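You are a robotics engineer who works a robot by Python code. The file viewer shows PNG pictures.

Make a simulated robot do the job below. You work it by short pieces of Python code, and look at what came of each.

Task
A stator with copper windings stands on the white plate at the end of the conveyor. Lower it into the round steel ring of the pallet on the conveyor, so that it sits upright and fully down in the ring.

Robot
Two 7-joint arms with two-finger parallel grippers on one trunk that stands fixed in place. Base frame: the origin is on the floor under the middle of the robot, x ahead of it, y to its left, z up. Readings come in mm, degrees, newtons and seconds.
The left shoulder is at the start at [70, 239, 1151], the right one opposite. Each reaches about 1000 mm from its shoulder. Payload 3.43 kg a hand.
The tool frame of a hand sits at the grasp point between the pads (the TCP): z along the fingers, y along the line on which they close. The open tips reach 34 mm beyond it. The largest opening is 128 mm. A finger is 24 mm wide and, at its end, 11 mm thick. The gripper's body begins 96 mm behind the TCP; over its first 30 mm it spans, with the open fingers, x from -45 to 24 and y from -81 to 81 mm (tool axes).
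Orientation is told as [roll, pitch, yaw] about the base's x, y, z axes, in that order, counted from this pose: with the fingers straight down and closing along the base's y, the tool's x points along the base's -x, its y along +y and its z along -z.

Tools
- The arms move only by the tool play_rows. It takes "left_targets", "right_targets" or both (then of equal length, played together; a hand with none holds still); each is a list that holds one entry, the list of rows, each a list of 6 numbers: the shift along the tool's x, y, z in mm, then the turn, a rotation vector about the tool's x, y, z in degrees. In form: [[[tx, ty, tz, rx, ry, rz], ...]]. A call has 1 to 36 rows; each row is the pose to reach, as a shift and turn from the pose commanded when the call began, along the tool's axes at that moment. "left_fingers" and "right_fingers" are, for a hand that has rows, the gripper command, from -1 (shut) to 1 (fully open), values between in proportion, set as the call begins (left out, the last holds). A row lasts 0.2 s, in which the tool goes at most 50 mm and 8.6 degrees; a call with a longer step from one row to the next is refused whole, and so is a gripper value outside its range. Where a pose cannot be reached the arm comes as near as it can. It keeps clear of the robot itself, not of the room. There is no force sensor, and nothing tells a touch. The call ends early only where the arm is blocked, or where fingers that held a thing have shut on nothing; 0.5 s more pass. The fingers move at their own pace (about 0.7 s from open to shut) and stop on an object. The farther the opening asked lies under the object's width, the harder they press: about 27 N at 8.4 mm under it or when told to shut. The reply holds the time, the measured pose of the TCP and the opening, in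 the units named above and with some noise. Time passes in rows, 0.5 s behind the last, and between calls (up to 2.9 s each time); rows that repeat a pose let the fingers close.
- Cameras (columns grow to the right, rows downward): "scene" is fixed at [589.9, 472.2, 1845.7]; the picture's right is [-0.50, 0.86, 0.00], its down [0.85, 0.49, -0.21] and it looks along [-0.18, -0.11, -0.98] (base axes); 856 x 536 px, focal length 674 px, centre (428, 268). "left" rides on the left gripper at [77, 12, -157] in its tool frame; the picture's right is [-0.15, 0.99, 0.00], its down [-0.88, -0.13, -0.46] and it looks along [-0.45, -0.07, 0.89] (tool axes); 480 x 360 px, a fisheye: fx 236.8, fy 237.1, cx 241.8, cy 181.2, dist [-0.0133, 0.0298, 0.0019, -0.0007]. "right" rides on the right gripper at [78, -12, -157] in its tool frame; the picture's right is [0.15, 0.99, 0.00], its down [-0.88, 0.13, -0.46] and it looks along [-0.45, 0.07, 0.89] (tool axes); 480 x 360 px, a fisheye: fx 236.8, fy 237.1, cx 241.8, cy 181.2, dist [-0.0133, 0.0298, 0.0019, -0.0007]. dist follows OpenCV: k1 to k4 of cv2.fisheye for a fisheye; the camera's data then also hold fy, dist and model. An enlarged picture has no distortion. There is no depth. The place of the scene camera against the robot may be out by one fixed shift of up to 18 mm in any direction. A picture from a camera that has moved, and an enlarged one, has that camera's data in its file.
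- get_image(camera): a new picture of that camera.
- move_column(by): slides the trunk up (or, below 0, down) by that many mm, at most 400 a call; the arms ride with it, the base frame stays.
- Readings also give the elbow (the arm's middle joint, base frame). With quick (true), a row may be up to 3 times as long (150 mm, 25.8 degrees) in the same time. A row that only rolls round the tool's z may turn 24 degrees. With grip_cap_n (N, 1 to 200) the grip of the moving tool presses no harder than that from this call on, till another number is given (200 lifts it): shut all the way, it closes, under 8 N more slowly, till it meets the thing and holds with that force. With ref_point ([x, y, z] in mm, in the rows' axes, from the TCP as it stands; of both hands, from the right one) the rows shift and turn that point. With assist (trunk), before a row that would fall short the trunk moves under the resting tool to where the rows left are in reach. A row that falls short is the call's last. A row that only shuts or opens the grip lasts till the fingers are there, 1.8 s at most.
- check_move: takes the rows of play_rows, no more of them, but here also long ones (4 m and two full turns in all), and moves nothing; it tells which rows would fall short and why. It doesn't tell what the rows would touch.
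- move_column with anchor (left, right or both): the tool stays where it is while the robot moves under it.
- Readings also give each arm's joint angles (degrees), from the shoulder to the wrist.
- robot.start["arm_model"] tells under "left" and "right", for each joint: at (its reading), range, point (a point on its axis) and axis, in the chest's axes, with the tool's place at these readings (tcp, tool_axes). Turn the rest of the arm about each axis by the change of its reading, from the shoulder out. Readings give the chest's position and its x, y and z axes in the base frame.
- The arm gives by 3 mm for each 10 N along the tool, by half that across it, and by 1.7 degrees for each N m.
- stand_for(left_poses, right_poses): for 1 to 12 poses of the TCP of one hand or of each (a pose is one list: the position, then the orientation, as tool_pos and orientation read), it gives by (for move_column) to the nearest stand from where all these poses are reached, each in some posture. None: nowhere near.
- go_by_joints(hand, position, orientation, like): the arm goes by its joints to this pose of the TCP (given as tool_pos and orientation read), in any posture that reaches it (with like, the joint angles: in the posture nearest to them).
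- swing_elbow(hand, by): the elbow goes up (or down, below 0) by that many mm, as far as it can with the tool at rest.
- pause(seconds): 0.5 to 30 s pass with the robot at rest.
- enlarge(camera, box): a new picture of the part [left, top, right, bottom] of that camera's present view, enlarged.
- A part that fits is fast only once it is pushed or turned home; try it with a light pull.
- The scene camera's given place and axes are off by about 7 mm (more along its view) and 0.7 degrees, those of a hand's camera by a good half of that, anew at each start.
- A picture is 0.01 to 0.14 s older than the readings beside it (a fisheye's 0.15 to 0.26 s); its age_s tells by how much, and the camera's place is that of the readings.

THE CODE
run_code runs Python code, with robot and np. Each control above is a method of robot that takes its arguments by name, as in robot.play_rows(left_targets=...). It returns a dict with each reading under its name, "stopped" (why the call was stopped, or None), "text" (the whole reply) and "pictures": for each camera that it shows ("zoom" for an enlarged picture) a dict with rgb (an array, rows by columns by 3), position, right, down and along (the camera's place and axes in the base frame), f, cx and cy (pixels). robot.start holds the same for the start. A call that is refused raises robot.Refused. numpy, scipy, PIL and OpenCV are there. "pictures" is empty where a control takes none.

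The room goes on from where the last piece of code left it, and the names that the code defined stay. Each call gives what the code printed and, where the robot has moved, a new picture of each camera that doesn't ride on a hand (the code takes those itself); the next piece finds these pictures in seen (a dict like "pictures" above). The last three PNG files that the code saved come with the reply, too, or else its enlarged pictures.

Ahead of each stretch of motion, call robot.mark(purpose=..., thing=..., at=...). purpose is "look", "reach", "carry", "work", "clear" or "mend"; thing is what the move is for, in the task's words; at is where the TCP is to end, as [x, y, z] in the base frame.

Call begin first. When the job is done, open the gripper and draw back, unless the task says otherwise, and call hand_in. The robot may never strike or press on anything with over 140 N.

Request:
begin()

```text
The code runs in /workdir/runs/start0.
t: 0.0
left_tool_pos: [400.1, 618.4, 1129.5]
left_orientation: [0.0, 0.0, 0.1]
left_opening: 128.1
left_joint angles: [13.6, 113.3, -3.9, 100.5, 114.2, -95.7, 8.2]
left_elbow: [60.6, 631.1, 1323.2]
right_tool_pos: [554.3, 101.6, 1117.1]
right_orientation: [-0.1, 0.1, 0.0]
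right_opening: 127.9
right_joint angles: [105.6, 2.0, -79.2, 82.4, -75.8, 102.8, -96.5]
right_elbow: [483.4, -223.9, 1272.0]
trunk travel left (down, up): [-631.0, 309.0]
chest position: [3.6, 2.0, 1149.9]
chest axes: [[1.0, 0.0002, -0.0032], [-0.0002, 1.0, -0.0025], [0.0032, 0.0025, 1.0]]
at 0 s; pictures: scene
```

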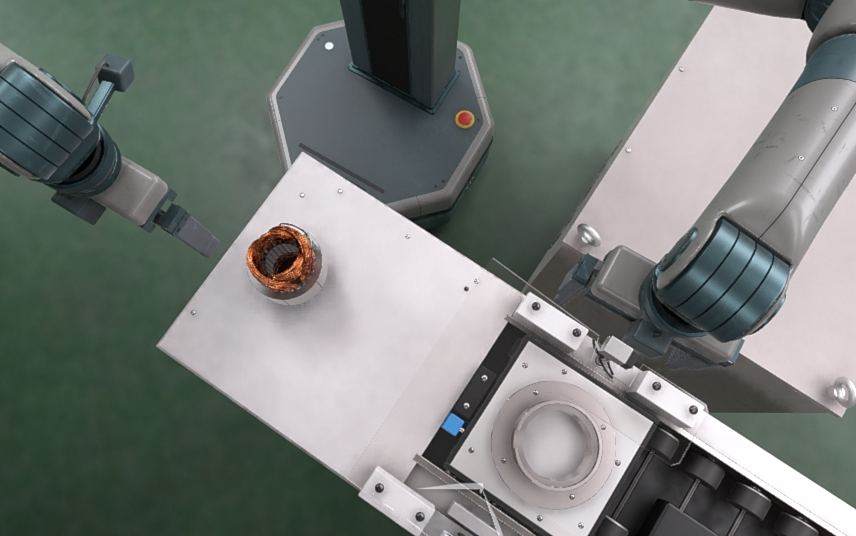

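```python
from PIL import Image
import cv2, json
print(robot.start.keys())
print(robot.start['arm_model'])
def save(p,name):
    Image.fromarray(p['rgb']).save(name)
def info(p): return {k:(np.round(v,4).tolist() if isinstance(v,(np.ndarray,list,float)) else v) for k,v in p.items() if k!='rgb'}
S0=robot.start['pictures']['scene']; print(info(S0))
z1=robot.enlarge(camera='scene',box=[230,205,350,325]); print(z1['text']); Z1=z1['pictures']['zoom']; print(info(Z1)); save(Z1,'z1.png')
L0=robot.get_image(camera='left')['pictures']['left']; R0=robot.get_image(camera='right')['pictures']['right']
print(info(L0),info(R0))
save(L0,'l.png'); save(R0,'r.png')
```

```text
dict_keys(['stopped', 'text', 't', 'left_tool_pos', 'left_orientation', 'left_opening', 'left_joint angles', 'left_elbow', 'right_tool_pos', 'right_orientation', 'right_opening', 'right_joint angles', 'right_elbow', 'trunk travel left (down, up)', 'chest position', 'chest axes', 'pictures', 'arm_model'])
{'left': {'at': [13.64, 113.35, -3.91, 100.55, 114.23, -95.65, 8.24], 'range': [[-66.0, 170.0], [-23.0, 147.0], [-147.0, 147.0], [2.0, 144.0], [-164.0, 164.0], [-115.0, 115.0], [-172.0, 172.0]], 'point': [[66.3, 160.4, 1.0], [66.3, 236.6, 1.2], [54.1, 354.5, 50.9], [57.8, 630.4, 172.8], [166.7, 644.7, 197.4], [392.0, 612.3, 221.2], [392.4, 612.5, 166.2]], 'axis': [[0.0, -1.0, -0.0025], [0.971, -0.0006, 0.239], [0.0947, -0.9172, -0.3871], [0.1527, 0.3976, -0.9048], [-0.9844, 0.1417, -0.1038], [-0.142, -0.9899, -0.0054], [-0.0061, -0.0046, 1.0]], 'slides': [False, False, False, False, False, False, False], 'tcp': [393.5, 613.3, -14.8], 'tool_axes': [[-1.0, -0.0013, -0.0061], [-0.0013, 1.0, 0.0045], [0.0061, 0.0046, -1.0]]}, 'right': {'at': [105.61, 1.98, -79.2, 82.35, -75.82, 102.83, -96.54], 'range': [[-66.0, 170.0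], [-23.0, 147.0], [-147.0, 147.0], [2.0, 144.0], [-164.0, 164.0], [-115.0, 115.0], [-172.0, 172.0]], 'point': [[66.3, -166.1, 0.2], [66.3, -242.3, 0.0], [189.9, -246.8, 34.9], [477.7, -225.3, 122.7], [520.7, -126.5, 155.1], [545.8, 95.1, 206.9], [546.1, 95.3, 151.9]], 'axis': [[0.0, -1.0, -0.0025], [0.2721, 0.0024, -0.9623], [0.9617, -0.0351, 0.2719], [-0.2735, -0.1896, 0.943], [0.1097, 0.9678, 0.2264], [-0.9935, 0.1139, -0.0054], [0.0059, 0.0039, -1.0]], 'slides': [False, False, False, False, False, False, False], 'tcp': [547.2, 96.0, -29.1], 'tool_axes': [[-1.0, -0.0001, -0.0059], [-0.0001, 1.0, 0.0039], [0.0059, 0.0039, -1.0]]}}
{'position': [589.9, 472.2, 1845.7], 'right': [-0.5027, 0.8645, 0.0], 'down': [0.8452, 0.4915, -0.2098], 'along': [-0.1814, -0.1055, -0.9777], 'f': 673.7, 'cx': 428.0, 'cy': 268.0, 'age_s': 0.034}
4.47 times; it has an f, cx and cy of its own
{'position': [589.9, 472.2, 1845.7], 'right': [-0.5027, 0.8645, 0.0], 'down': [0.8452, 0.4915, -0.2098], 'along': [-0.1814, -0.1055, -0.9777], 'f': 3009.3, 'cx': 1044.4, 'cy': 281.4, 'age_s': 0.034}
{'position': [322.5, 630.0, 1286.3], 'right': [0.1443, 0.9895, -0.0006], 'down': [0.8807, -0.1281, 0.456], 'along': [0.4512, -0.0664, -0.89], 'f': 236.8, 'cx': 241.8, 'cy': 181.2, 'fy': 237.1, 'dist': [-0.0133, 0.0298, 0.0019, -0.0007], 'model': 'fisheye', 'age_s': 0.202} {'position': [477.5, 91.0, 1271.8], 'right': [-0.145, 0.9894, -0.002], 'down': [0.8809, 0.13, 0.4549], 'along': [0.4504, 0.0641, -0.8905], 'f': 236.8, 'cx': 241.8, 'cy': 181.2, 'fy': 237.1, 'dist': [-0.0133, 0.0298, 0.0019, -0.0007], 'model': 'fisheye', 'age_s': 0.202}
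at 0 s; pictures: z1.png, l.png, r.png
```

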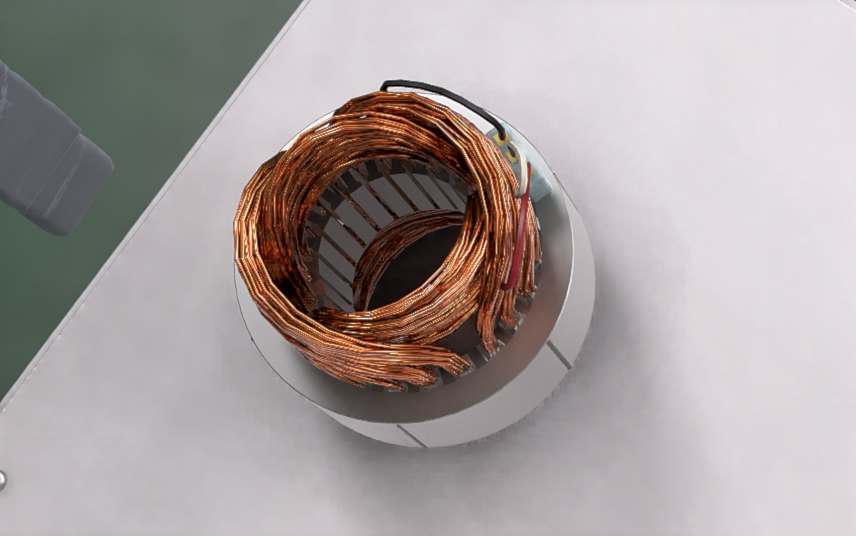

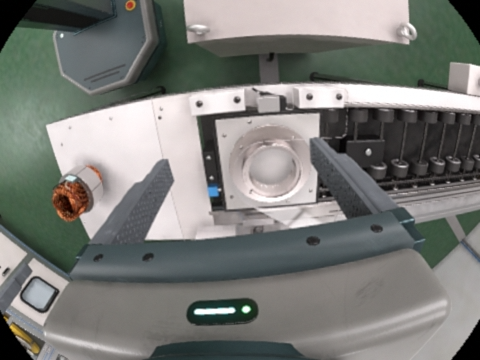

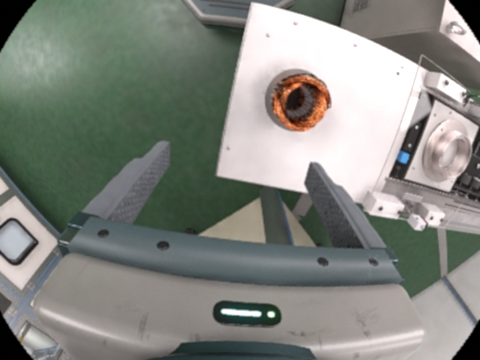

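```python
def zoom(cam,box,name=None):
    p=robot.enlarge(camera=cam,box=box)['pictures']['zoom']; print(cam,p['rgb'].shape,info(p))
    if name: save(p,name)
    return p
ZSr=zoom('scene',[470,365,640,525],'a.png')
ZLr=zoom('left',[205,105,335,220],'b.png')
ZRr=zoom('right',[400,105,480,195],'c.png')
```

```text
scene (536, 856, 3) {'position': [589.9, 472.2, 1845.7], 'right': [-0.5027, 0.8645, 0.0], 'down': [0.8452, 0.4915, -0.2098], 'along': [-0.1814, -0.1055, -0.9777], 'f': 2257.0, 'cx': 2.6, 'cy': -325.0, 'age_s': 0.034}
left (480, 480, 3) {'position': [322.5, 630.0, 1286.3], 'right': [0.1443, 0.9895, -0.0006], 'down': [0.8807, -0.1281, 0.456], 'along': [0.4512, -0.0664, -0.89], 'f': 807.3, 'cx': 131.0, 'cy': 311.7, 'age_s': 0.202}
right (480, 480, 3) {'position': [477.5, 91.0, 1271.8], 'right': [-0.145, 0.9894, -0.002], 'down': [0.8809, 0.13, 0.4549], 'along': [0.4504, 0.0641, -0.8905], 'f': 591.7, 'cx': -467.7, 'cy': 365.1, 'age_s': 0.202}
at 0 s; pictures: a.png, b.png, c.png
```

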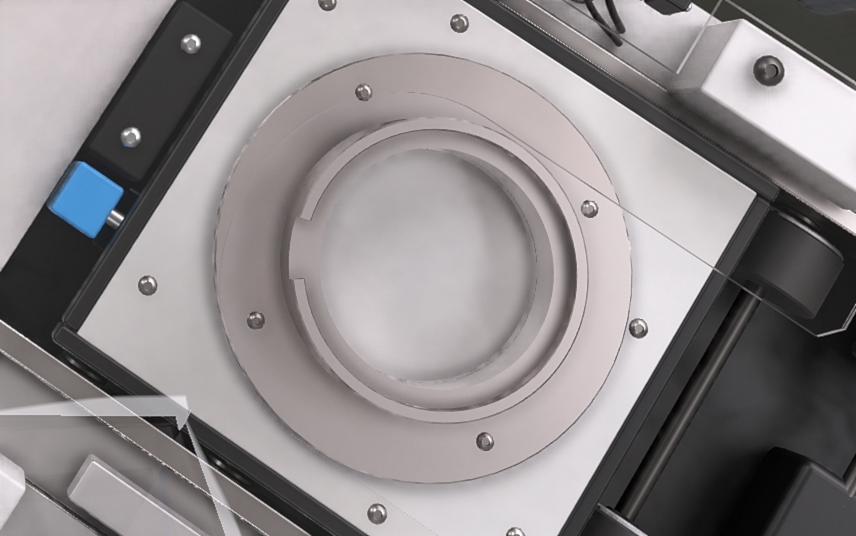

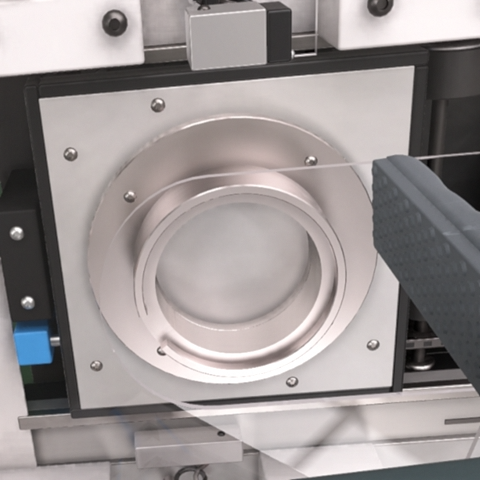

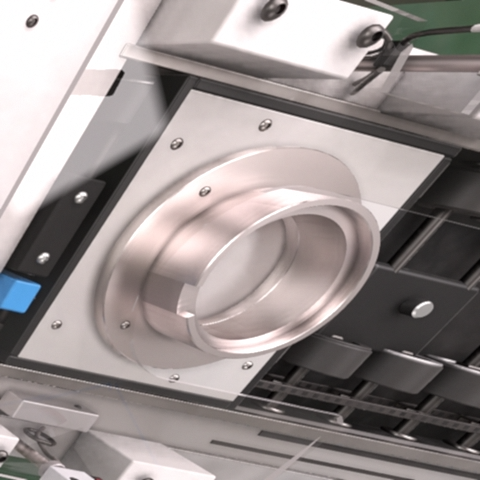

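```python
ZLs=zoom('left',[40,155,120,235],'a.png')
ZRs=zoom('right',[255,60,345,140],'b.png')
ZSw=zoom('scene',[330,240,760,536],'c.png')
```

```text
left (480, 480, 3) {'position': [322.5, 630.0, 1286.3], 'right': [0.1443, 0.9895, -0.0006], 'down': [0.8807, -0.1281, 0.456], 'along': [0.4512, -0.0664, -0.89], 'f': 813.2, 'cx': 940.9, 'cy': 174.4, 'age_s': 0.202}
right (480, 480, 3) {'position': [477.5, 91.0, 1271.8], 'right': [-0.145, 0.9894, -0.002], 'down': [0.8809, 0.13, 0.4549], 'along': [0.4504, 0.0641, -0.8905], 'f': 1045.2, 'cx': -59.0, 'cy': 647.9, 'age_s': 0.202}
scene (536, 856, 3) {'position': [589.9, 472.2, 1845.7], 'right': [-0.5027, 0.8645, 0.0], 'down': [0.8452, 0.4915, -0.2098], 'along': [-0.1814, -0.1055, -0.9777], 'f': 1220.0, 'cx': 216.1, 'cy': 50.7, 'age_s': 0.034}
at 0 s; pictures: a.png, b.png, c.png
```

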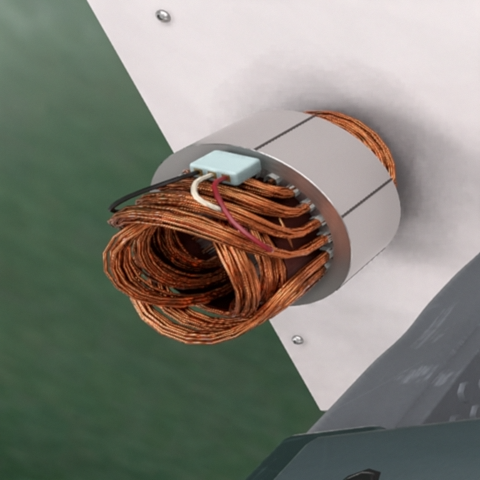

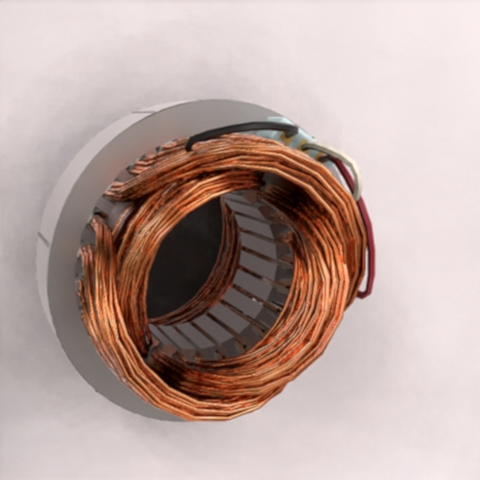

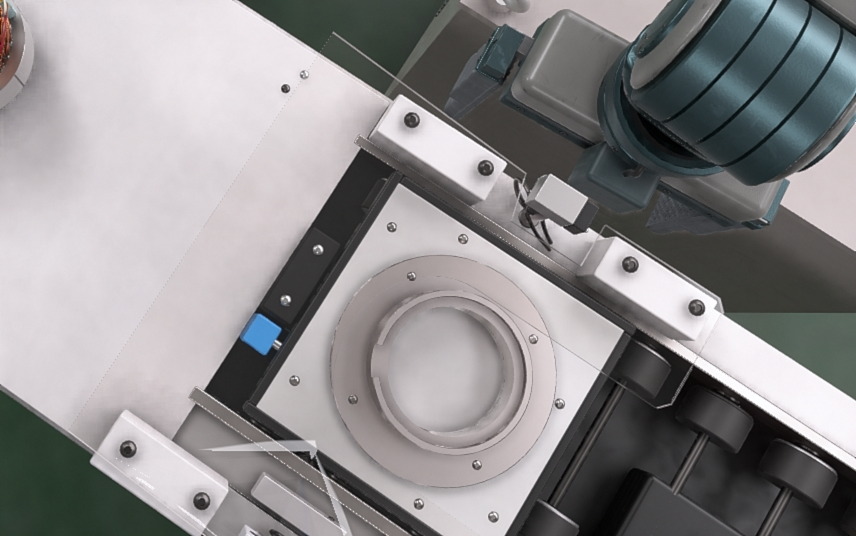

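```python
def ray(p,uv):
    u,v=uv
    if p.get('model')=='fisheye':
        K=np.array([[p['f'],0,p['cx']],[0,p['fy'],p['cy']],[0,0,1.]])
        x,y=cv2.fisheye.undistortPoints(np.array([[[u,v]]],float),K,np.array(p['dist'],float))[0,0]
    else:
        x=(u-p['cx'])/p['f']; y=(v-p['cy'])/p['f']
    d=x*np.array(p['right'])+y*np.array(p['down'])+np.array(p['along'])
    return np.array(p['position'],float),d/np.linalg.norm(d)
def proj(p,X):
    X=np.atleast_2d(X)-np.array(p['position'])
    c=np.stack([X@np.array(p['right']),X@np.array(p['down']),X@np.array(p['along'])],1)
    if p.get('model')=='fisheye':
        r=np.hypot(c[:,0],c[:,1]); th=np.arctan2(r,c[:,2]); k=p['dist']
        td=th*(1+k[0]*th**2+k[1]*th**4+k[2]*th**6+k[3]*th**8)
        return np.stack([p['cx']+p['f']*td*c[:,0]/r,p['cy']+p['fy']*td*c[:,1]/r],1)
    return np.stack([p['cx']+p['f']*c[:,0]/c[:,2],p['cy']+p['f']*c[:,1]/c[:,2]],1)
def onz(p,uv,z):
    o,d=ray(p,uv); return o+d*(z-o[2])/d[2]
def tri(obs):
    A=np.zeros((3,3));b=np.zeros(3)
    rs=[ray(p,uv) for p,uv in obs]
    for o,d in rs:
        M=np.eye(3)-np.outer(d,d);A+=M;b+=M@o
    X=np.linalg.solve(A,b)
    return X,[round(float(np.linalg.norm(np.cross(X-o,d))),1) for o,d in rs]
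np.set_printoptions(precision=1,suppress=True)
print('A',tri([(ZSr,(363,92)),(ZLr,(130,196)),(ZRr,(205,191))]))
print('p1',tri([(ZSr,(459,22)),(ZLr,(157,104)),(ZRr,(265,124))]))
print('p2',tri([(ZSr,(327,2)),(ZLr,(70,154)),(ZRr,(177,143))]))
print('p3',tri([(ZSr,(147,285)),(ZLr,(96,366)),(ZRr,(57,324))]))
print('D',tri([(ZSr,(255,320)),(ZRr,(125,325))]))
print('B',tri([(ZSr,(589,208)),(ZLr,(311,161))]))
print('p4',tri([(ZSr,(376,513)),(ZLr,(292,381)),(ZRr,(174,378))]))
print('plate screw',tri([(S0,(193,312)),(ZLs,(298,340)),(R0,(227.5,148))]))
print('plate screw',tri([(S0,(302,195)),(ZLs,(162,16)),(R0,(267,35))]))
```

```text
A (array([485.1, 602. , 814. ]), [5.1, 4.1, 4.4])
p1 (array([434.6, 625.9, 803.7]), [5.0, 3.9, 4.9])
p2 (array([456.6, 569.5, 804.4]), [4.9, 3.8, 4.4])
p3 (array([606.4, 560. , 805. ]), [4.8, 4.1, 2.9])
D (array([595.5, 601.7, 821.6]), [1.8, 1.8])
B (array([477.1, 712.8, 811.7]), [3.8, 3.8])
p4 (array([639.9, 694.1, 803.1]), [4.7, 4.4, 3.3])
plate screw (array([644.4,  80.5, 791.2]), [7.0, 4.1, 3.6])
plate screw (array([395.7, 124.3, 790. ]), [6.8, 3.0, 5.7])
at 0 s; pictures: none, as the robot has not moved
```

```python
ZLw=zoom('left',[170,70,370,250],'a.png')
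ZRw=zoom('right',[340,35,480,245],'b.png')
ZSf=zoom('scene',[340,420,560,536],'c.png')
for n in 'ab':
    im=Image.open(n+'.png'); im.resize((im.width*2,im.height*2),Image.LANCZOS).save(n+'.png')
```

```text
left (480, 480, 3) {'position': [322.5, 630.0, 1286.3], 'right': [0.1443, 0.9895, -0.0006], 'down': [0.8807, -0.1281, 0.456], 'along': [0.4512, -0.0664, -0.89], 'f': 481.7, 'cx': 163.4, 'cy': 296.5, 'age_s': 0.202}
right (480, 480, 3) {'position': [477.5, 91.0, 1271.8], 'right': [-0.145, 0.9894, -0.002], 'down': [0.8809, 0.13, 0.4549], 'along': [0.4504, 0.0641, -0.8905], 'f': 187.0, 'cx': 78.7, 'cy': 400.9, 'age_s': 0.202}
scene (536, 856, 3) {'position': [589.9, 472.2, 1845.7], 'right': [-0.5027, 0.8645, 0.0], 'down': [0.8452, 0.4915, -0.2098], 'along': [-0.1814, -0.1055, -0.9777], 'f': 2621.4, 'cx': 342.4, 'cy': -506.8, 'age_s': 0.034}
at 0 s; pictures: c.png, a.png, b.png
```

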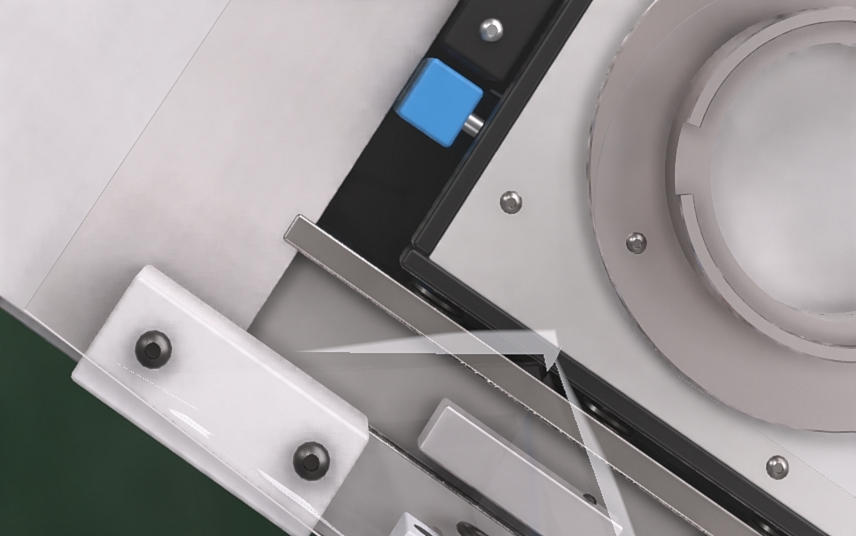

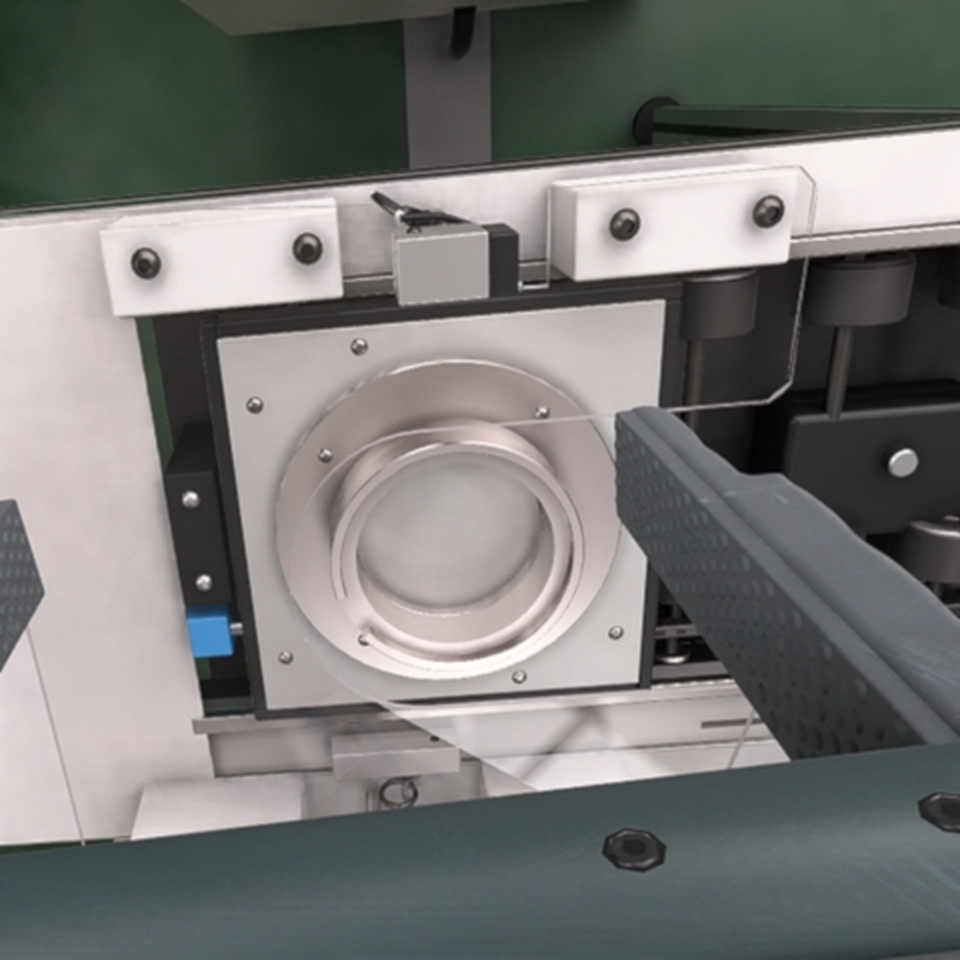

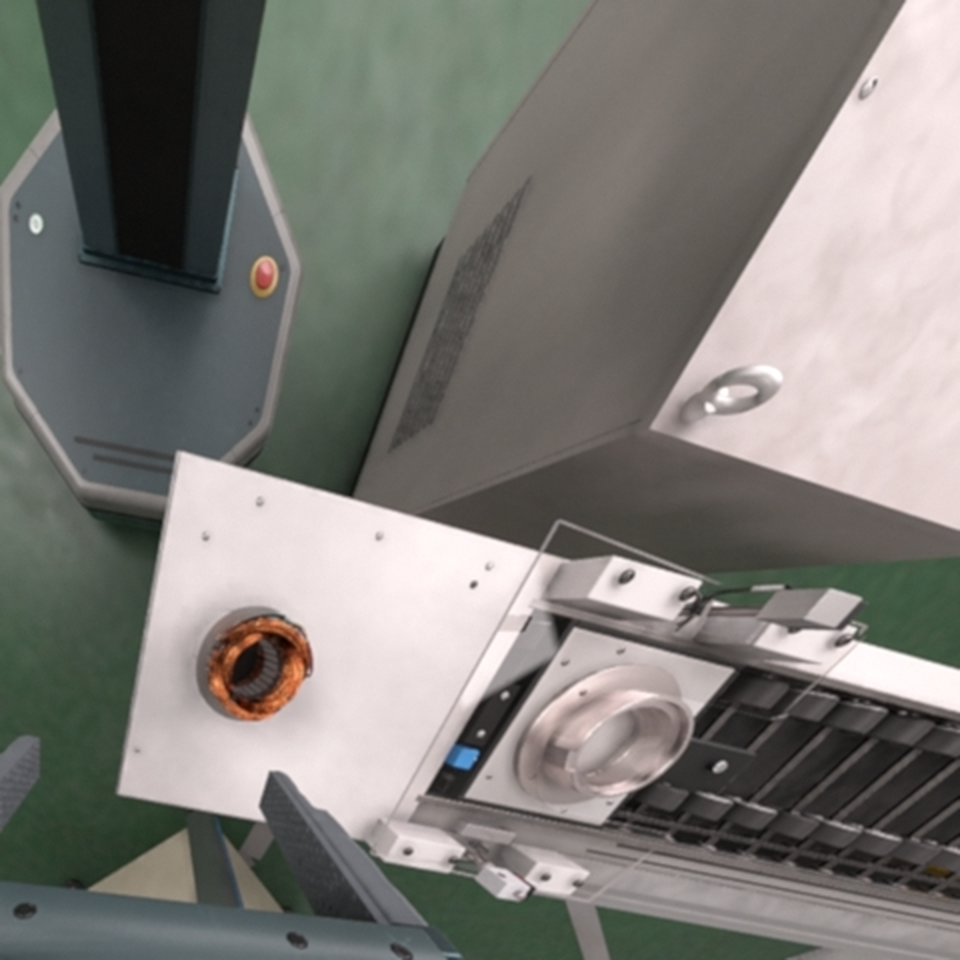

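```python
pts={'A':(485,602,814),'p1':(434.6,625.9,803.7),'p2':(456.6,569.5,804.4),'p3':(606.4,560,805),'p4':(640,694,803),'s1':(644.4,80.5,791),'s2':(395.7,124.3,790)}
for n,uv in {'s3':(340,190.5),'s4':(407.5,236),'s5':(477,281),'s6':(466,289)}.items(): pts[n]=tuple(onz(S0,uv,790))
print(tri([(S0,(536,306)),(ZLw,(73,131.5)),(ZRw,(313.5,288))]))
print(tri([(S0,(576.5,332.5)),(ZLw,(153.5,124)),(ZRw,(344,297))]))
print(tri([(S0,(656,386)),(ZLw,(312.5,112))]))
print(tri([(S0,(693,409.5)),(ZLw,(384,105.5)),(ZRw,(422,320))]))
print(tri([(S0,(379,488)),(ZRw,(204,425.5))]))
print('pane corner',tri([(S0,(493,258)),(ZRw,(279,260.5))]))
print(tri([(ZSr,(190,44)),(ZLr,(16,233)),(ZRr,(81,197))]))
print(tri([(ZSr,(131,137)),(ZLr,(27,302)),(ZRr,(43,258))]))
print(pts)
```

```text
(array([376.2, 538.5, 844.3]), [5.7, 3.9, 5.2])
(array([380.8, 609.5, 844.5]), [5.6, 4.2, 5.7])
(array([388.4, 746.4, 842.5]), [3.9, 3.9])
(array([394.7, 807.5, 843.2]), [4.6, 4.3, 5.5])
(array([713.8, 465. , 853.5]), [0.5, 0.5])
pane corner (array([347.2, 442.5, 850. ]), [4.9, 4.9])
(array([504.1, 524.9, 799.9]), [5.0, 3.9, 4.1])
(array([554. , 521.9, 799.7]), [4.8, 3.9, 4.0])
{'A': (485, 602, 814), 'p1': (434.6, 625.9, 803.7), 'p2': (456.6, 569.5, 804.4), 'p3': (606.4, 560, 805), 'p4': (640, 694, 803), 's1': (644.4, 80.5, 791), 's2': (395.7, 124.3, 790), 's3': (np.float64(354.12461350843165), np.float64(167.78617554619785), np.float64(790.0)), 's4': (np.float64(364.90290267901594), np.float64(302.9454647917154), np.float64(790.0)), 's5': (np.float64(373.0567922650107), np.float64(436.5653864887308), np.float64(790.0)), 's6': (np.float64(393.1747704572233), np.float64(427.7755911607894), np.float64(790.0))}
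at 0 s; pictures: none, as the robot has not moved
```

```python
pts.update({'b1':(376.2,538.5,844.3),'b2':(380.8,609.5,844.5),'b3':(388.4,746.4,842.5),'b4':(394.7,807.5,843.2),'b5':(713.8,465,850),'k1':(504.1,524.9,800),'k2':(554,521.9,800),'B':(477,712.8,812)})
base={'scene':S0,'left':L0,'right':R0}
crops={}
for cam,P in base.items():
    H,W=P['rgb'].shape[:2]
    tiles=[]
    for n,X in pts.items():
        u,v=proj(P,X)[0]
        h=36 if cam!='scene' else 44
        box=[int(u-h),int(v-h),int(u+h),int(v+h)]
        dx=max(0,-box[0])-max(0,box[2]-W); dy=max(0,-box[1])-max(0,box[3]-H)
        box=[box[0]+dx,box[1]+dy,box[2]+dx,box[3]+dy]
        try:
            p=robot.enlarge(camera=cam,box=box)['pictures']['zoom']
        except Exception as e:
            print(cam,n,e); continue
        uu,vv=np.round(proj(p,X)[0]).astype(int)
        im=cv2.copyMakeBorder(p['rgb'],100,100,100,100,cv2.BORDER_CONSTANT)
        t=im[vv+50:vv+150,uu+50:uu+150]
        t=cv2.resize(t,(200,200),interpolation=cv2.INTER_CUBIC)
        cv2.putText(t,n,(3,15),0,0.5,(0,0,255),1)
        crops[cam,n]=(p,uu-50,vv-50,len(tiles))
        tiles.append(t)
    while len(tiles)%5: tiles.append(np.zeros((200,200,3),np.uint8))
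    Image.fromarray(np.vstack([np.hstack(tiles[i:i+5]) for i in range(0,len(tiles),5)])).save(cam+'.png')
```

```text
at 0 s; pictures: scene.png, left.png, right.png
```

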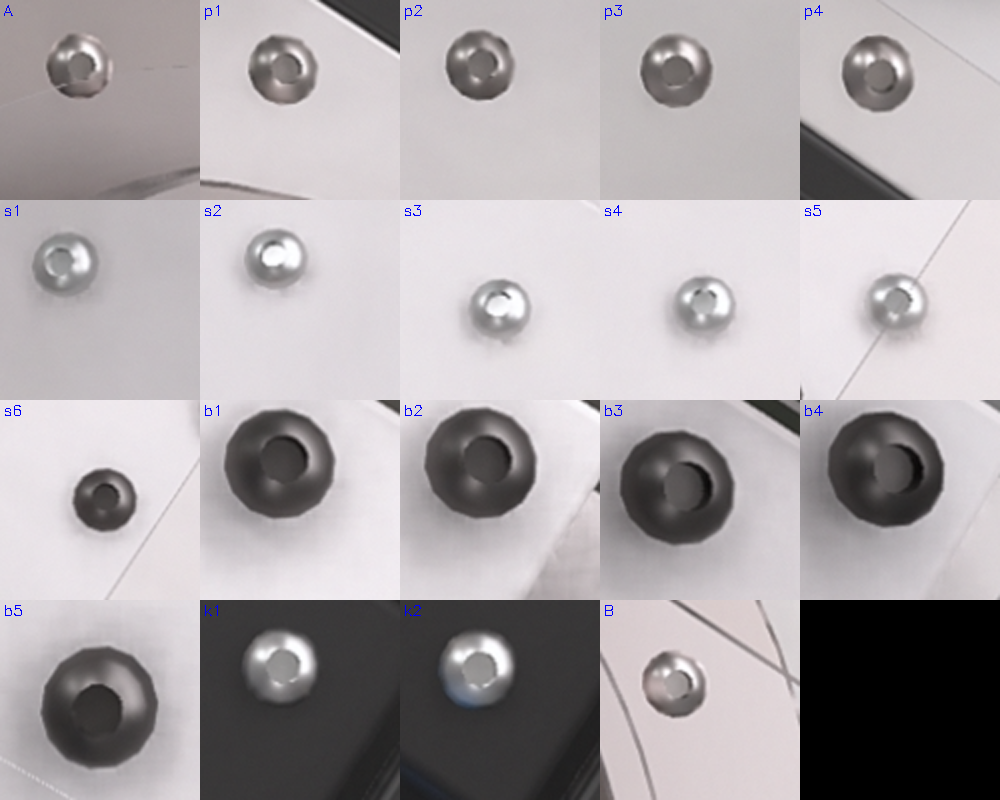

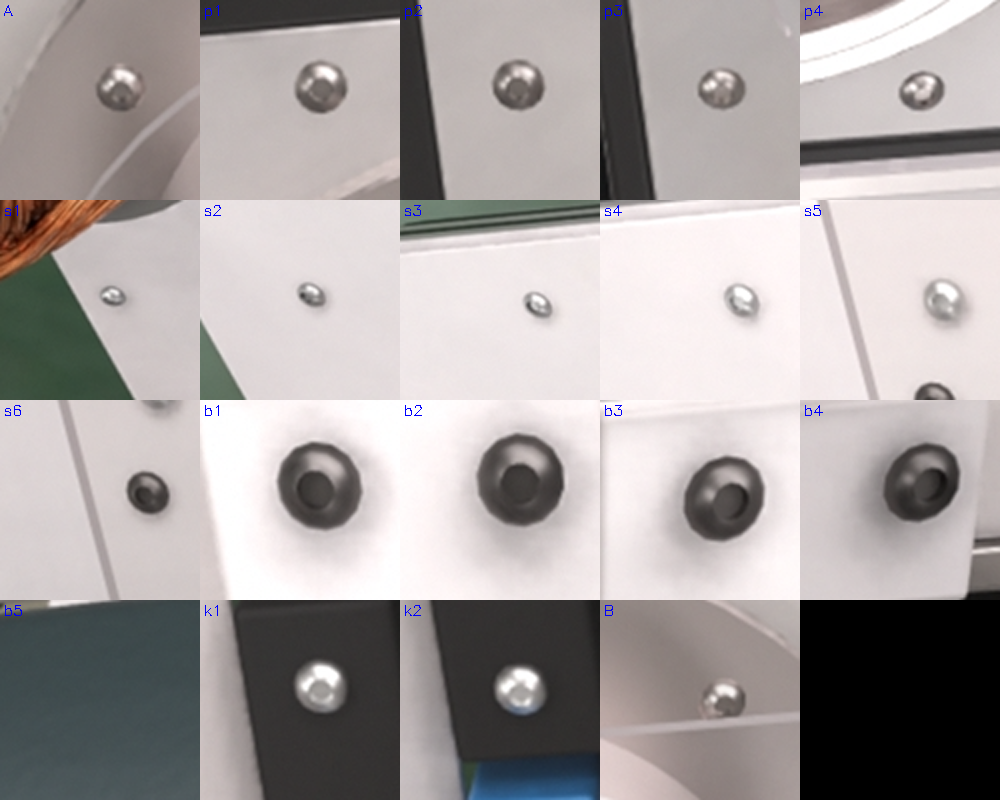

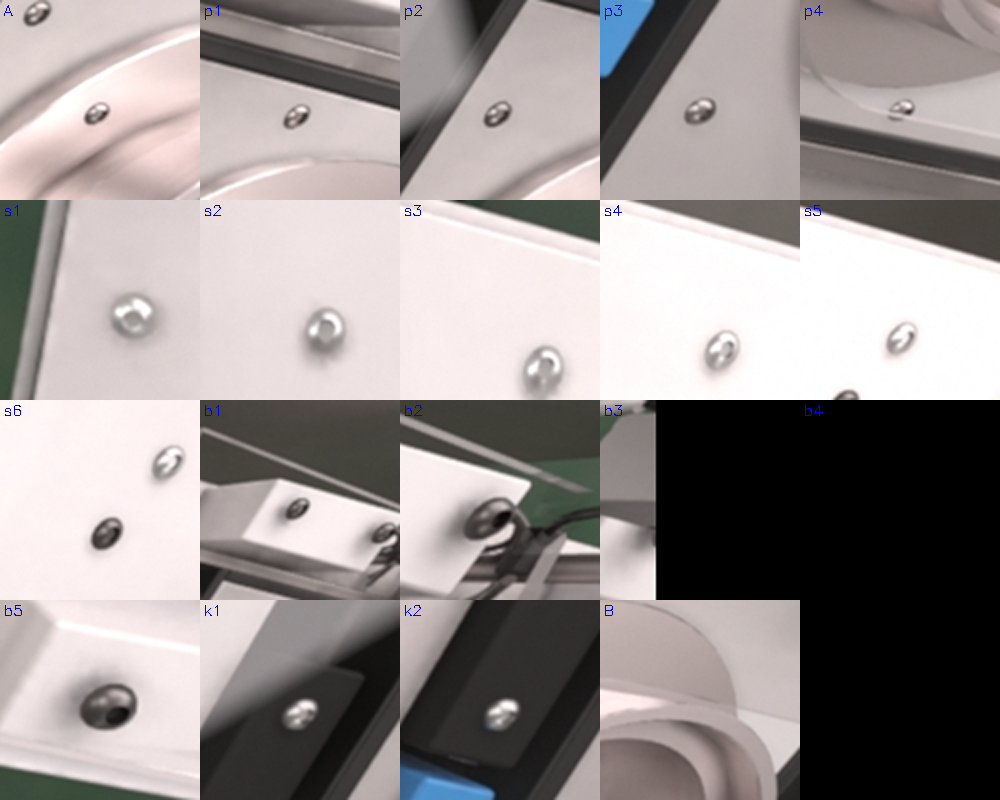

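```python
from scipy.optimize import least_squares
from scipy.spatial.transform import Rotation as Rot
M={'scene':dict(A=(79,66),p1=(283,69),p2=(480,65),p3=(676,70),p4=(878,73),s1=(65,264),s2=(276,258),s3=(500,308),s4=(705,305),s5=(897,302),s6=(104,500),b1=(280,463),b2=(481,463),b3=(677,487),b4=(886,469),b5=(100,707),k1=(280,666),k2=(477,669),B=(674,684)),
'left':dict(A=(121,88),p1=(321,86),p2=(519,84),p3=(721,88),p4=(922,90),s1=(113,296),s2=(312,294),s3=(538,304),s4=(742,300),s5=(943,299),s6=(148,492),b1=(320,486),b2=(520,479),b3=(724,498),b4=(922,482),k1=(321,686),k2=(520,689),B=(722,699)),
'right':dict(A=(97,113),p1=(297,116),p2=(498,113),p3=(700,111),p4=(902,109),s1=(133,315),s2=(326,329),s3=(544,367),s4=(722,349),s5=(902,338),s6=(107,533),b1=(298,508),b2=(489,518),b5=(108,706),k1=(300,714),k2=(502,714))}
OBS=[]
for cam in M:
    for n,(u,v) in M[cam].items():
        p,u0,v0,i=crops[cam,n]
        OBS.append((cam,p,n,(u0+(u%200+.5)/2,v0+(v%200+.5)/2)))
# pixel convention: coordinates are continuous with pixel centre at +0.5
def corr(p,c):
    R=np.stack([p['right'],p['down'],p['along']],1).astype(float)
    U,_,Vt=np.linalg.svd(R); R=U@Vt
    q=dict(p); q['position']=np.array(p['position'])+R@c[:3]
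    R2=R@Rot.from_rotvec(np.radians(c[3:])).as_matrix()
    q['right'],q['down'],q['along']=R2.T
    return q
cams=['scene','left','right']
def BA(OBS,verbose=True):
    names=sorted({o[2] for o in OBS})
    x0=np.concatenate([np.zeros(18),np.concatenate([pts[n] for n in names])])
    sig=np.array([8,8,10,.5,.5,.5]+[2.2,2.2,3,.25,.25,.25]*2)
    def f(x):
        r=[x[:18]/sig]
        P={n:x[18+3*i:21+3*i] for i,n in enumerate(names)}
        for cam,p,n,uv in OBS:
            q=corr(p,x[6*cams.index(cam):6*cams.index(cam)+6])
            o,d=ray(q,uv); r.append(np.cross(P[n]-o,d)/0.35)
        for grp in (['s1','s2','s3','s4','s5'],['p1','p2','p3','p4'],['b1','b2','b3','b4','b5']):
            z=np.array([P[n][2] for n in grp]); r.append((z-z.mean())/0.3)
        return np.concatenate(r)
    s=least_squares(f,x0)
    C={c:s.x[6*i:6*i+6] for i,c in enumerate(cams)}
    P={n:s.x[18+3*i:21+3*i] for i,n in enumerate(names)}
    if verbose:
        cov=np.linalg.inv(s.jac.T@s.jac)
        print('cost',s.cost,len(OBS))
        for c in C: print(c,np.round(C[c],2).tolist())
        for i,n in enumerate(names): print(n,P[n],np.sqrt(np.diag(cov)[18+3*i:21+3*i]))
    return C,P
C,P=BA(OBS)
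ZS2=zoom('scene',[240,215,335,310],'a.png')
ZR2=zoom('scene',[500,390,612,502],'b.png')
```

```text
cost 6.049303142117374 53
scene [5.93, 5.03, 6.49, -0.13, 0.12, -0.19]
left [0.63, 1.14, 2.07, 0.12, 0.1, 0.12]
right [-0.7, -1.17, -2.9, 0.15, 0.21, -0.14]
A [483.9 607.3 814.4] [2.  2.2 3.5]
B [478.  717.7 813.3] [2.1 2.7 3.6]
b1 [375.4 543.8 843.9] [1.9 2.  3.3]
b2 [379.7 614.5 843.8] [1.9 2.2 3.3]
b3 [389.8 751.2 843.8] [2.1 2.8 3.3]
b4 [393.5 812.1 843.8] [2.2 3.1 3.3]
b5 [715.1 476.1 843.8] [2.5 2.  3.3]
k1 [503.  530.7 798.9] [2.  2.  3.5]
k2 [552.9 527.8 799.1] [2.1 2.  3.5]
p1 [433.8 631.3 804.2] [2.  2.3 3.5]
p2 [455.4 574.9 804.1] [1.9 2.1 3.5]
p3 [605.3 565.8 804.2] [2.2 2.1 3.5]
p4 [638.1 699.3 804.2] [2.4 2.7 3.5]
s1 [644.5  86.5 786.8] [2.4 2.4 3.5]
s2 [395.1 130.2 786.7] [2.  2.2 3.5]
s3 [357.8 180.  786.7] [1.9 2.  3.5]
s4 [367.5 314.6 786.6] [1.9 1.8 3.5]
s5 [375.4 446.5 786.7] [1.9 1.8 3.5]
s6 [394.5 438.5 786.3] [1.9 1.8 3.5]
scene (536, 856, 3) {'position': [589.9, 472.2, 1845.7], 'right': [-0.5027, 0.8645, 0.0], 'down': [0.8452, 0.4915, -0.2098], 'along': [-0.1814, -0.1055, -0.9777], 'f': 3801.2, 'cx': 1220.7, 'cy': 299.0, 'age_s': 0.034}
scene (536, 856, 3) {'position': [589.9, 472.2, 1845.7], 'right': [-0.5027, 0.8645, 0.0], 'down': [0.8452, 0.4915, -0.2098], 'along': [-0.1814, -0.1055, -0.9777], 'f': 3224.2, 'cx': -184.6, 'cy': -583.9, 'age_s': 0.034}
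at 0 s; pictures: a.png, b.png
```

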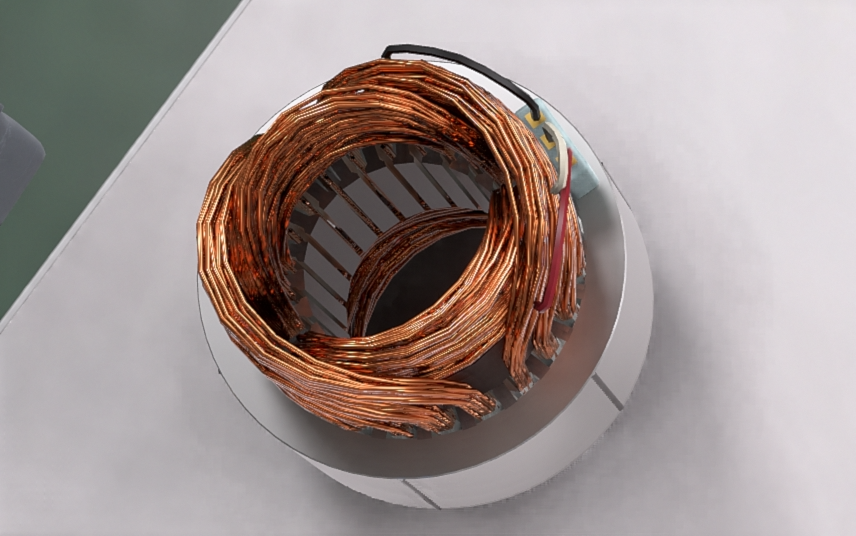

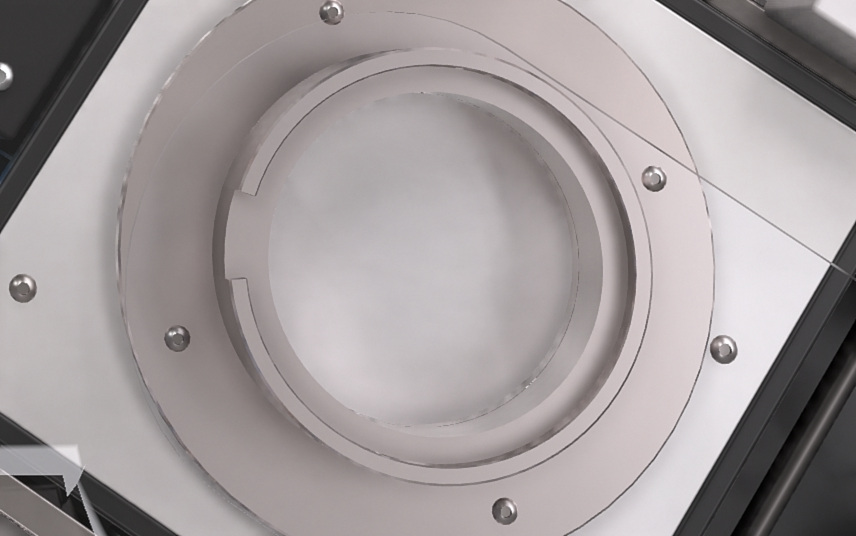

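```python
def fitcirc(obs,x0):
    def f(x):
        r=[]
        for p,uvs in obs:
            for uv in uvs:
                X=onz(p,uv,x[2]); r.append(np.hypot(*(X[:2]-x[:2]))-x[3])
        return np.array(r)
    s=least_squares(f,x0); return s.x,np.round(s.fun,1)
cS=lambda p:corr(p,C['scene']); cL=lambda p:corr(p,C['left']); cR=lambda p:corr(p,C['right'])
top=fitcirc([(cS(ZS2),[(198,300),(219,372),(260,424),(320,463),(403,478),(480,463),(550,423),(593,373),(620,305),(625,255),(615,195),(290,103)]),
 (cR(ZRs),[(48,270),(55,220),(85,162),(135,119),(205,99),(260,106),(65,348),(110,398)]),
 (cL(ZLs),[(152,180),(175,152),(210,142),(254,149),(305,178),(341,218),(351,255),(338,287),(305,303)])],[500,190,880,56]);print('core top',top)
bot=fitcirc([(cS(ZS2),[(440,509),(520,493),(580,455),(624,408),(648,350),(654,300),(370,502)]),
 (cR(ZRs),[(38,235),(52,180),(90,135),(155,103)]),
 (cL(ZLs),[(315,115),(360,140),(391,180),(401,210),(395,238),(290,111)])],[500,190,820,56]);print('core bot',bot)
ZL3=zoom('left',[235,135,310,210]);ZR3=zoom('right',[415,120,480,190])
def draw(p,circs,name,sc=2):
    im=cv2.resize(p['rgb'],None,fx=sc,fy=sc,interpolation=cv2.INTER_CUBIC)
    cols=[(255,0,0),(0,200,0),(0,0,255),(255,160,0),(200,0,200),(0,200,200)]
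    for k,(x,y,z,r) in enumerate(circs):
        a=np.linspace(0,2*np.pi,72,endpoint=False)
        for u,v in proj(p,np.stack([x+r*np.cos(a),y+r*np.sin(a),z+0*a],1)):
            if abs(u)<5000 and abs(v)<5000: cv2.circle(im,(int(round(u*sc-.5)),int(round(v*sc-.5))),1,cols[k%6],-1)
    Image.fromarray(im).save(name)
draw(ZL3,[],'a.png');draw(ZR3,[],'b.png');draw(cL(ZLs),[top[0],bot[0]],'c.png')
```

```text
core top (array([510.3, 190.8, 868.9,  55.8]), array([ 0.1,  0.5,  0.3,  0.5,  0.2,  0. ,  0.4,  0.3, -0. , -0.1,  0.1,
       -0.3, -0.7,  0.2,  0.7,  0.5, -0.3, -0.4, -0.6, -0.4, -0.3,  0. ,
        0.7,  0.4, -1. , -0.3, -0.1,  0. , -0.4]))
core bot (array([510.8, 190.7, 820.3,  56.6]), array([-0.4, -0.4, -0.6,  0.3,  0.1, -0. ,  0.7, -1.2,  0.9,  0.4, -0.3,
        0.7,  0.5, -0.9,  0.3,  0.6, -0.6]))
left (480, 480, 3) {'position': [322.5, 630.0, 1286.3], 'right': [0.1443, 0.9895, -0.0006], 'down': [0.8807, -0.1281, 0.456], 'along': [0.4512, -0.0664, -0.89], 'f': 1455.5, 'cx': 42.3, 'cy': 296.5, 'age_s': 0.202}
right (480, 480, 3) {'position': [477.5, 91.0, 1271.8], 'right': [-0.145, 0.9894, -0.002], 'down': [0.8809, 0.13, 0.4549], 'along': [0.4504, 0.0641, -0.8905], 'f': 710.2, 'cx': -636.7, 'cy': 363.1, 'age_s': 0.202}
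at 0 s; pictures: a.png, b.png, c.png
```

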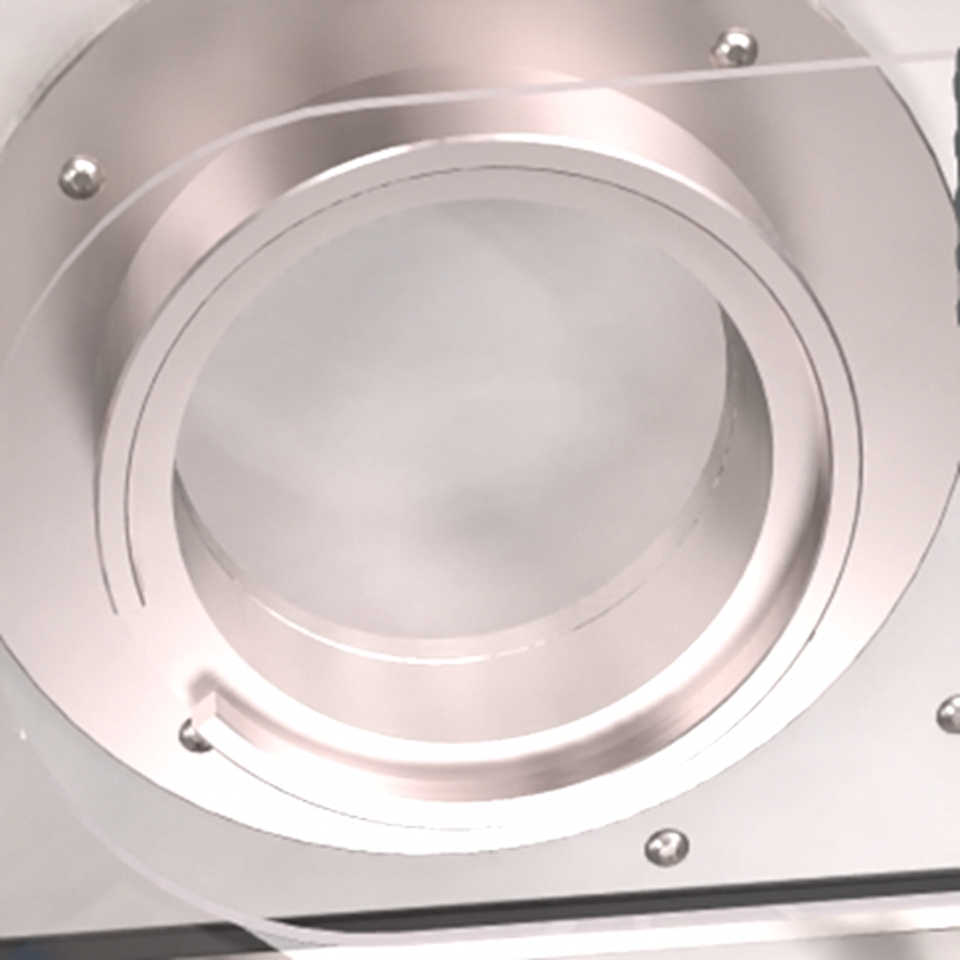

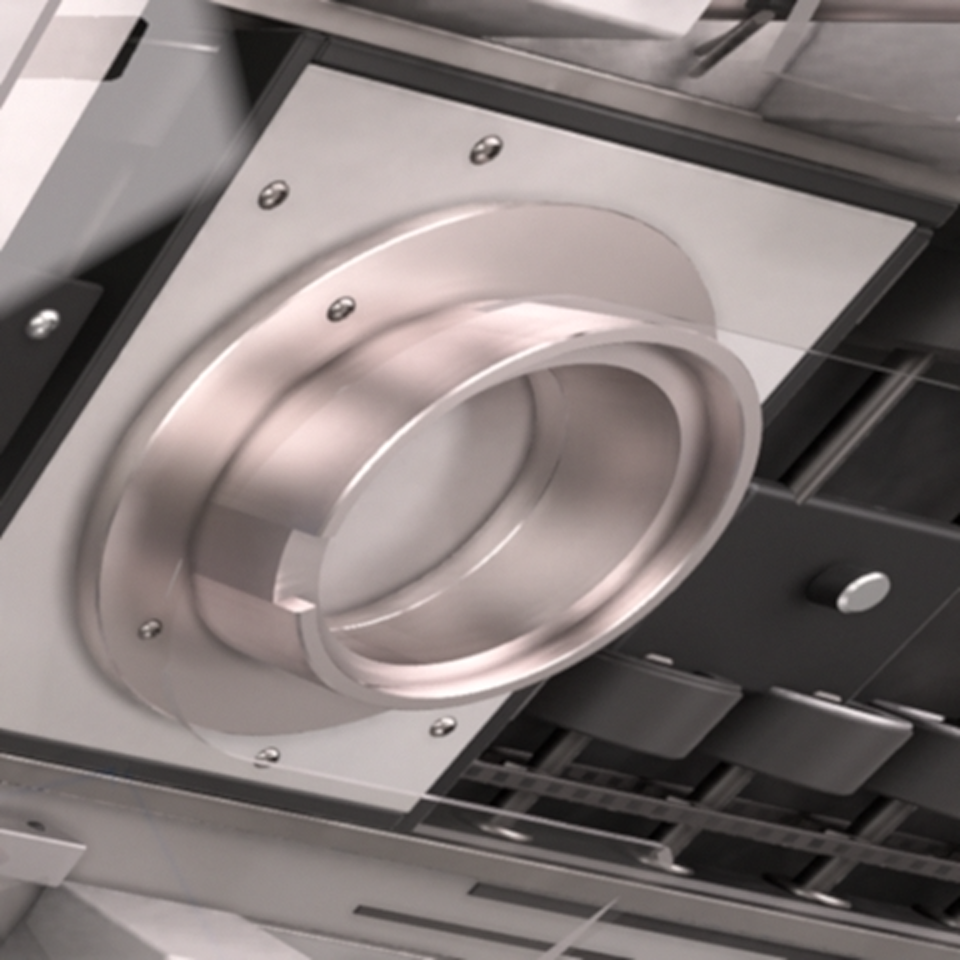

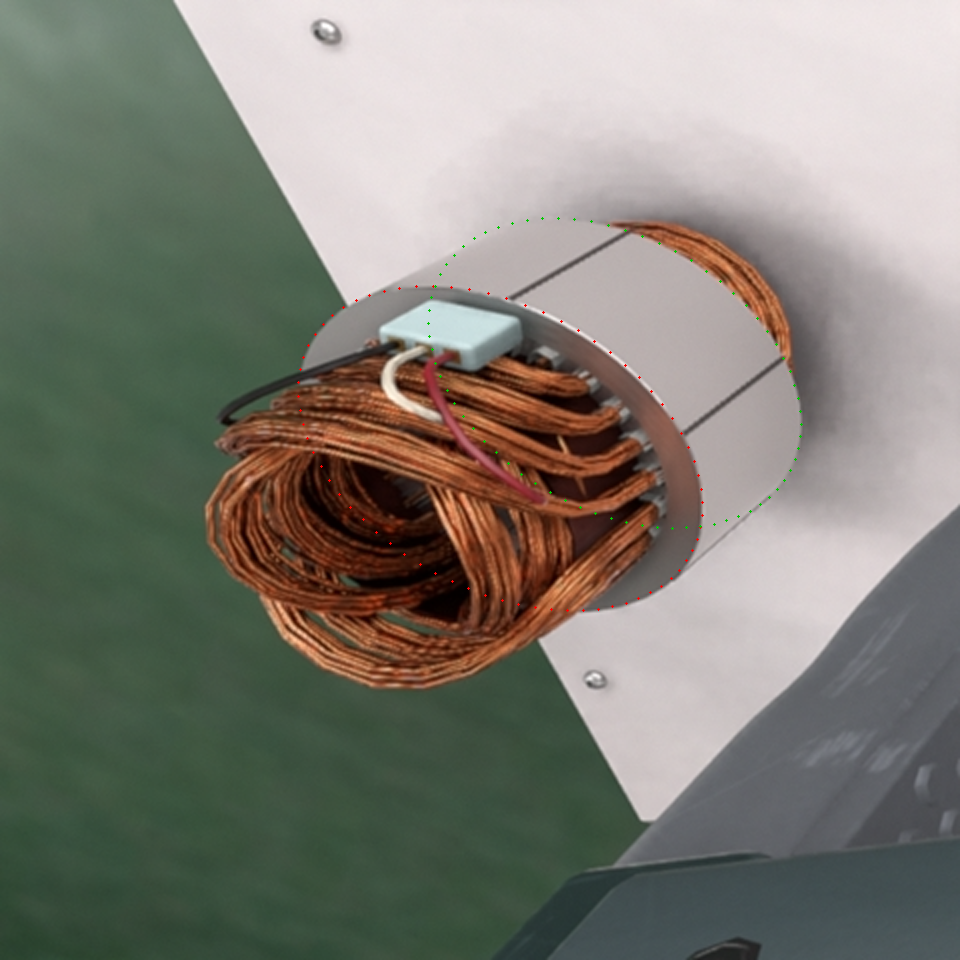

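```python
h=lambda L:[(u/2,v/2) for u,v in L]
rin=fitcirc([(cS(ZR2),[(256,194),(300,119),(360,79),(433,65),(520,85),(590,143),(625,205),(636,268),(615,357),(560,428),(446,467),(350,441),(285,381),(246,279)]),
 (cL(ZL3),h([(145,604),(126,490),(175,320),(300,207),(500,167),(680,215),(790,325),(833,475),(470,801),(216,726)])),
 (cR(ZR3),h([(630,342),(715,368),(744,430),(430,697),(360,681),(316,612),(325,538)]))],[540,665,860,57]);print('rim in',rin)
rout=fitcirc([(cS(ZR2),[(241,191),(231,280),(270,385),(350,459),(450,485),(560,450),(630,365),(652,265),(630,172),(430,47)]),
 (cL(ZL3),h([(117,614),(97,490),(150,315),(290,189),(500,138),(790,275),(862,480),(815,640),(450,829),(300,797)])),
 (cR(ZR3),h([(640,322),(730,350),(762,430),(430,709),(340,688),(299,615)]))],[540,665,860,62]);print('rim out',rout)
rstep=fitcirc([(cS(ZR2),[(269,260),(320,140),(433,93),(540,130),(603,260),(560,378),(440,436),(310,378)]),
 (cL(ZL3),h([(172,500),(250,293),(490,199),(700,280),(774,455),(690,650),(450,743),(240,670)])),
 (cR(ZR3),h([(600,364),(660,384),(681,440),(640,530),(540,622),(405,665),(345,650)]))],[540,665,850,50]);print('step',rstep)
print('black wire end',tri([(cS(ZS2),(388,50)),(cL(ZLs),(111,208)),(cR(ZRs),(191,141))]))
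print('red wire end',tri([(cS(ZS2),(545,307)),(cL(ZLs),(270,248)),(cR(ZRs),(366,295))]))
wt=fitcirc([(cS(ZS2),[(197,240),(230,155),(380,58),(480,90),(225,330)]),(cL(ZLs),h([(206,515),(230,570),(300,650),(400,688),(220,440)])),(cR(ZRs),[(210,421),(290,380),(355,290),(350,200),(130,380)])],[510,190,905,42]);print(wt)
print('connector',tri([(cS(ZS2),(535,117)),(cL(ZLs),(197,173)),(cR(ZRs),(293,130))]))
draw(cS(ZR2),[rin[0],rout[0],rstep[0]],'a.png',1.5);draw(cR(ZR3),[rin[0],rout[0],rstep[0]],'b.png')
draw(cL(ZLs),[(510.4,190.8,z,42) for z in (790,880,900,910,920)],'c.png')
```

```text
rim in (array([535.9, 664.9, 851.2,  57.9]), array([-0.6, -0.2, -0.4, -0.5, -0. ,  0. ,  0.5,  0.4, -0.5, -0.2,  0. ,
        0. , -0.3, -0.3, -0.6, -0.6,  1.1,  1.2, -0.7, -0.5, -0.4,  0.8,
       -0.2,  1.7, -0.6, -0.4,  0.5,  0.4, -0.7, -0.8,  1.7]))
rim out (array([535.8, 665.2, 851.9,  62.6]), array([-0.4, -0.2, -0.4, -0.1,  0.2, -0.2, -0.7,  0.1,  0.7,  0.2, -0.1,
       -0.2,  0.6,  0.2, -0.5, -1. ,  0.5,  1.5,  0.4,  0.1,  0.7, -0.4,
       -0.6, -0.1, -0.6,  0.2]))
step (array([536.2, 665.1, 843. ,  50.1]), array([-0.8, -1.5, -0.4,  1.1,  0.5, -1.1, -0.5,  0.4, -0.3,  0.3, -0.6,
       -0. ,  0.5,  1. ,  0.3,  1.8, -0.4,  0.8,  0.8, -1.3, -0.9, -0.2,
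        0.2]))
black wire end (array([469.7, 168. , 910.7]), [0.3, 0.5, 0.5])
red wire end (array([505.6, 237.5, 910.3]), [0.1, 0.8, 0.8])
(array([511.3, 190.3, 918.9,  41.8]), array([ 0.2, -2.7,  1.2,  2. ,  1.1, -2.7, -2.9,  2.9,  4.1,  0.6,  0.5,
       -4.8, -1.3,  2.1, -0.4]))
connector (array([462.7, 204.2, 892.5]), [0.7, 0.4, 0.9])
at 0 s; pictures: a.png, b.png, c.png
```

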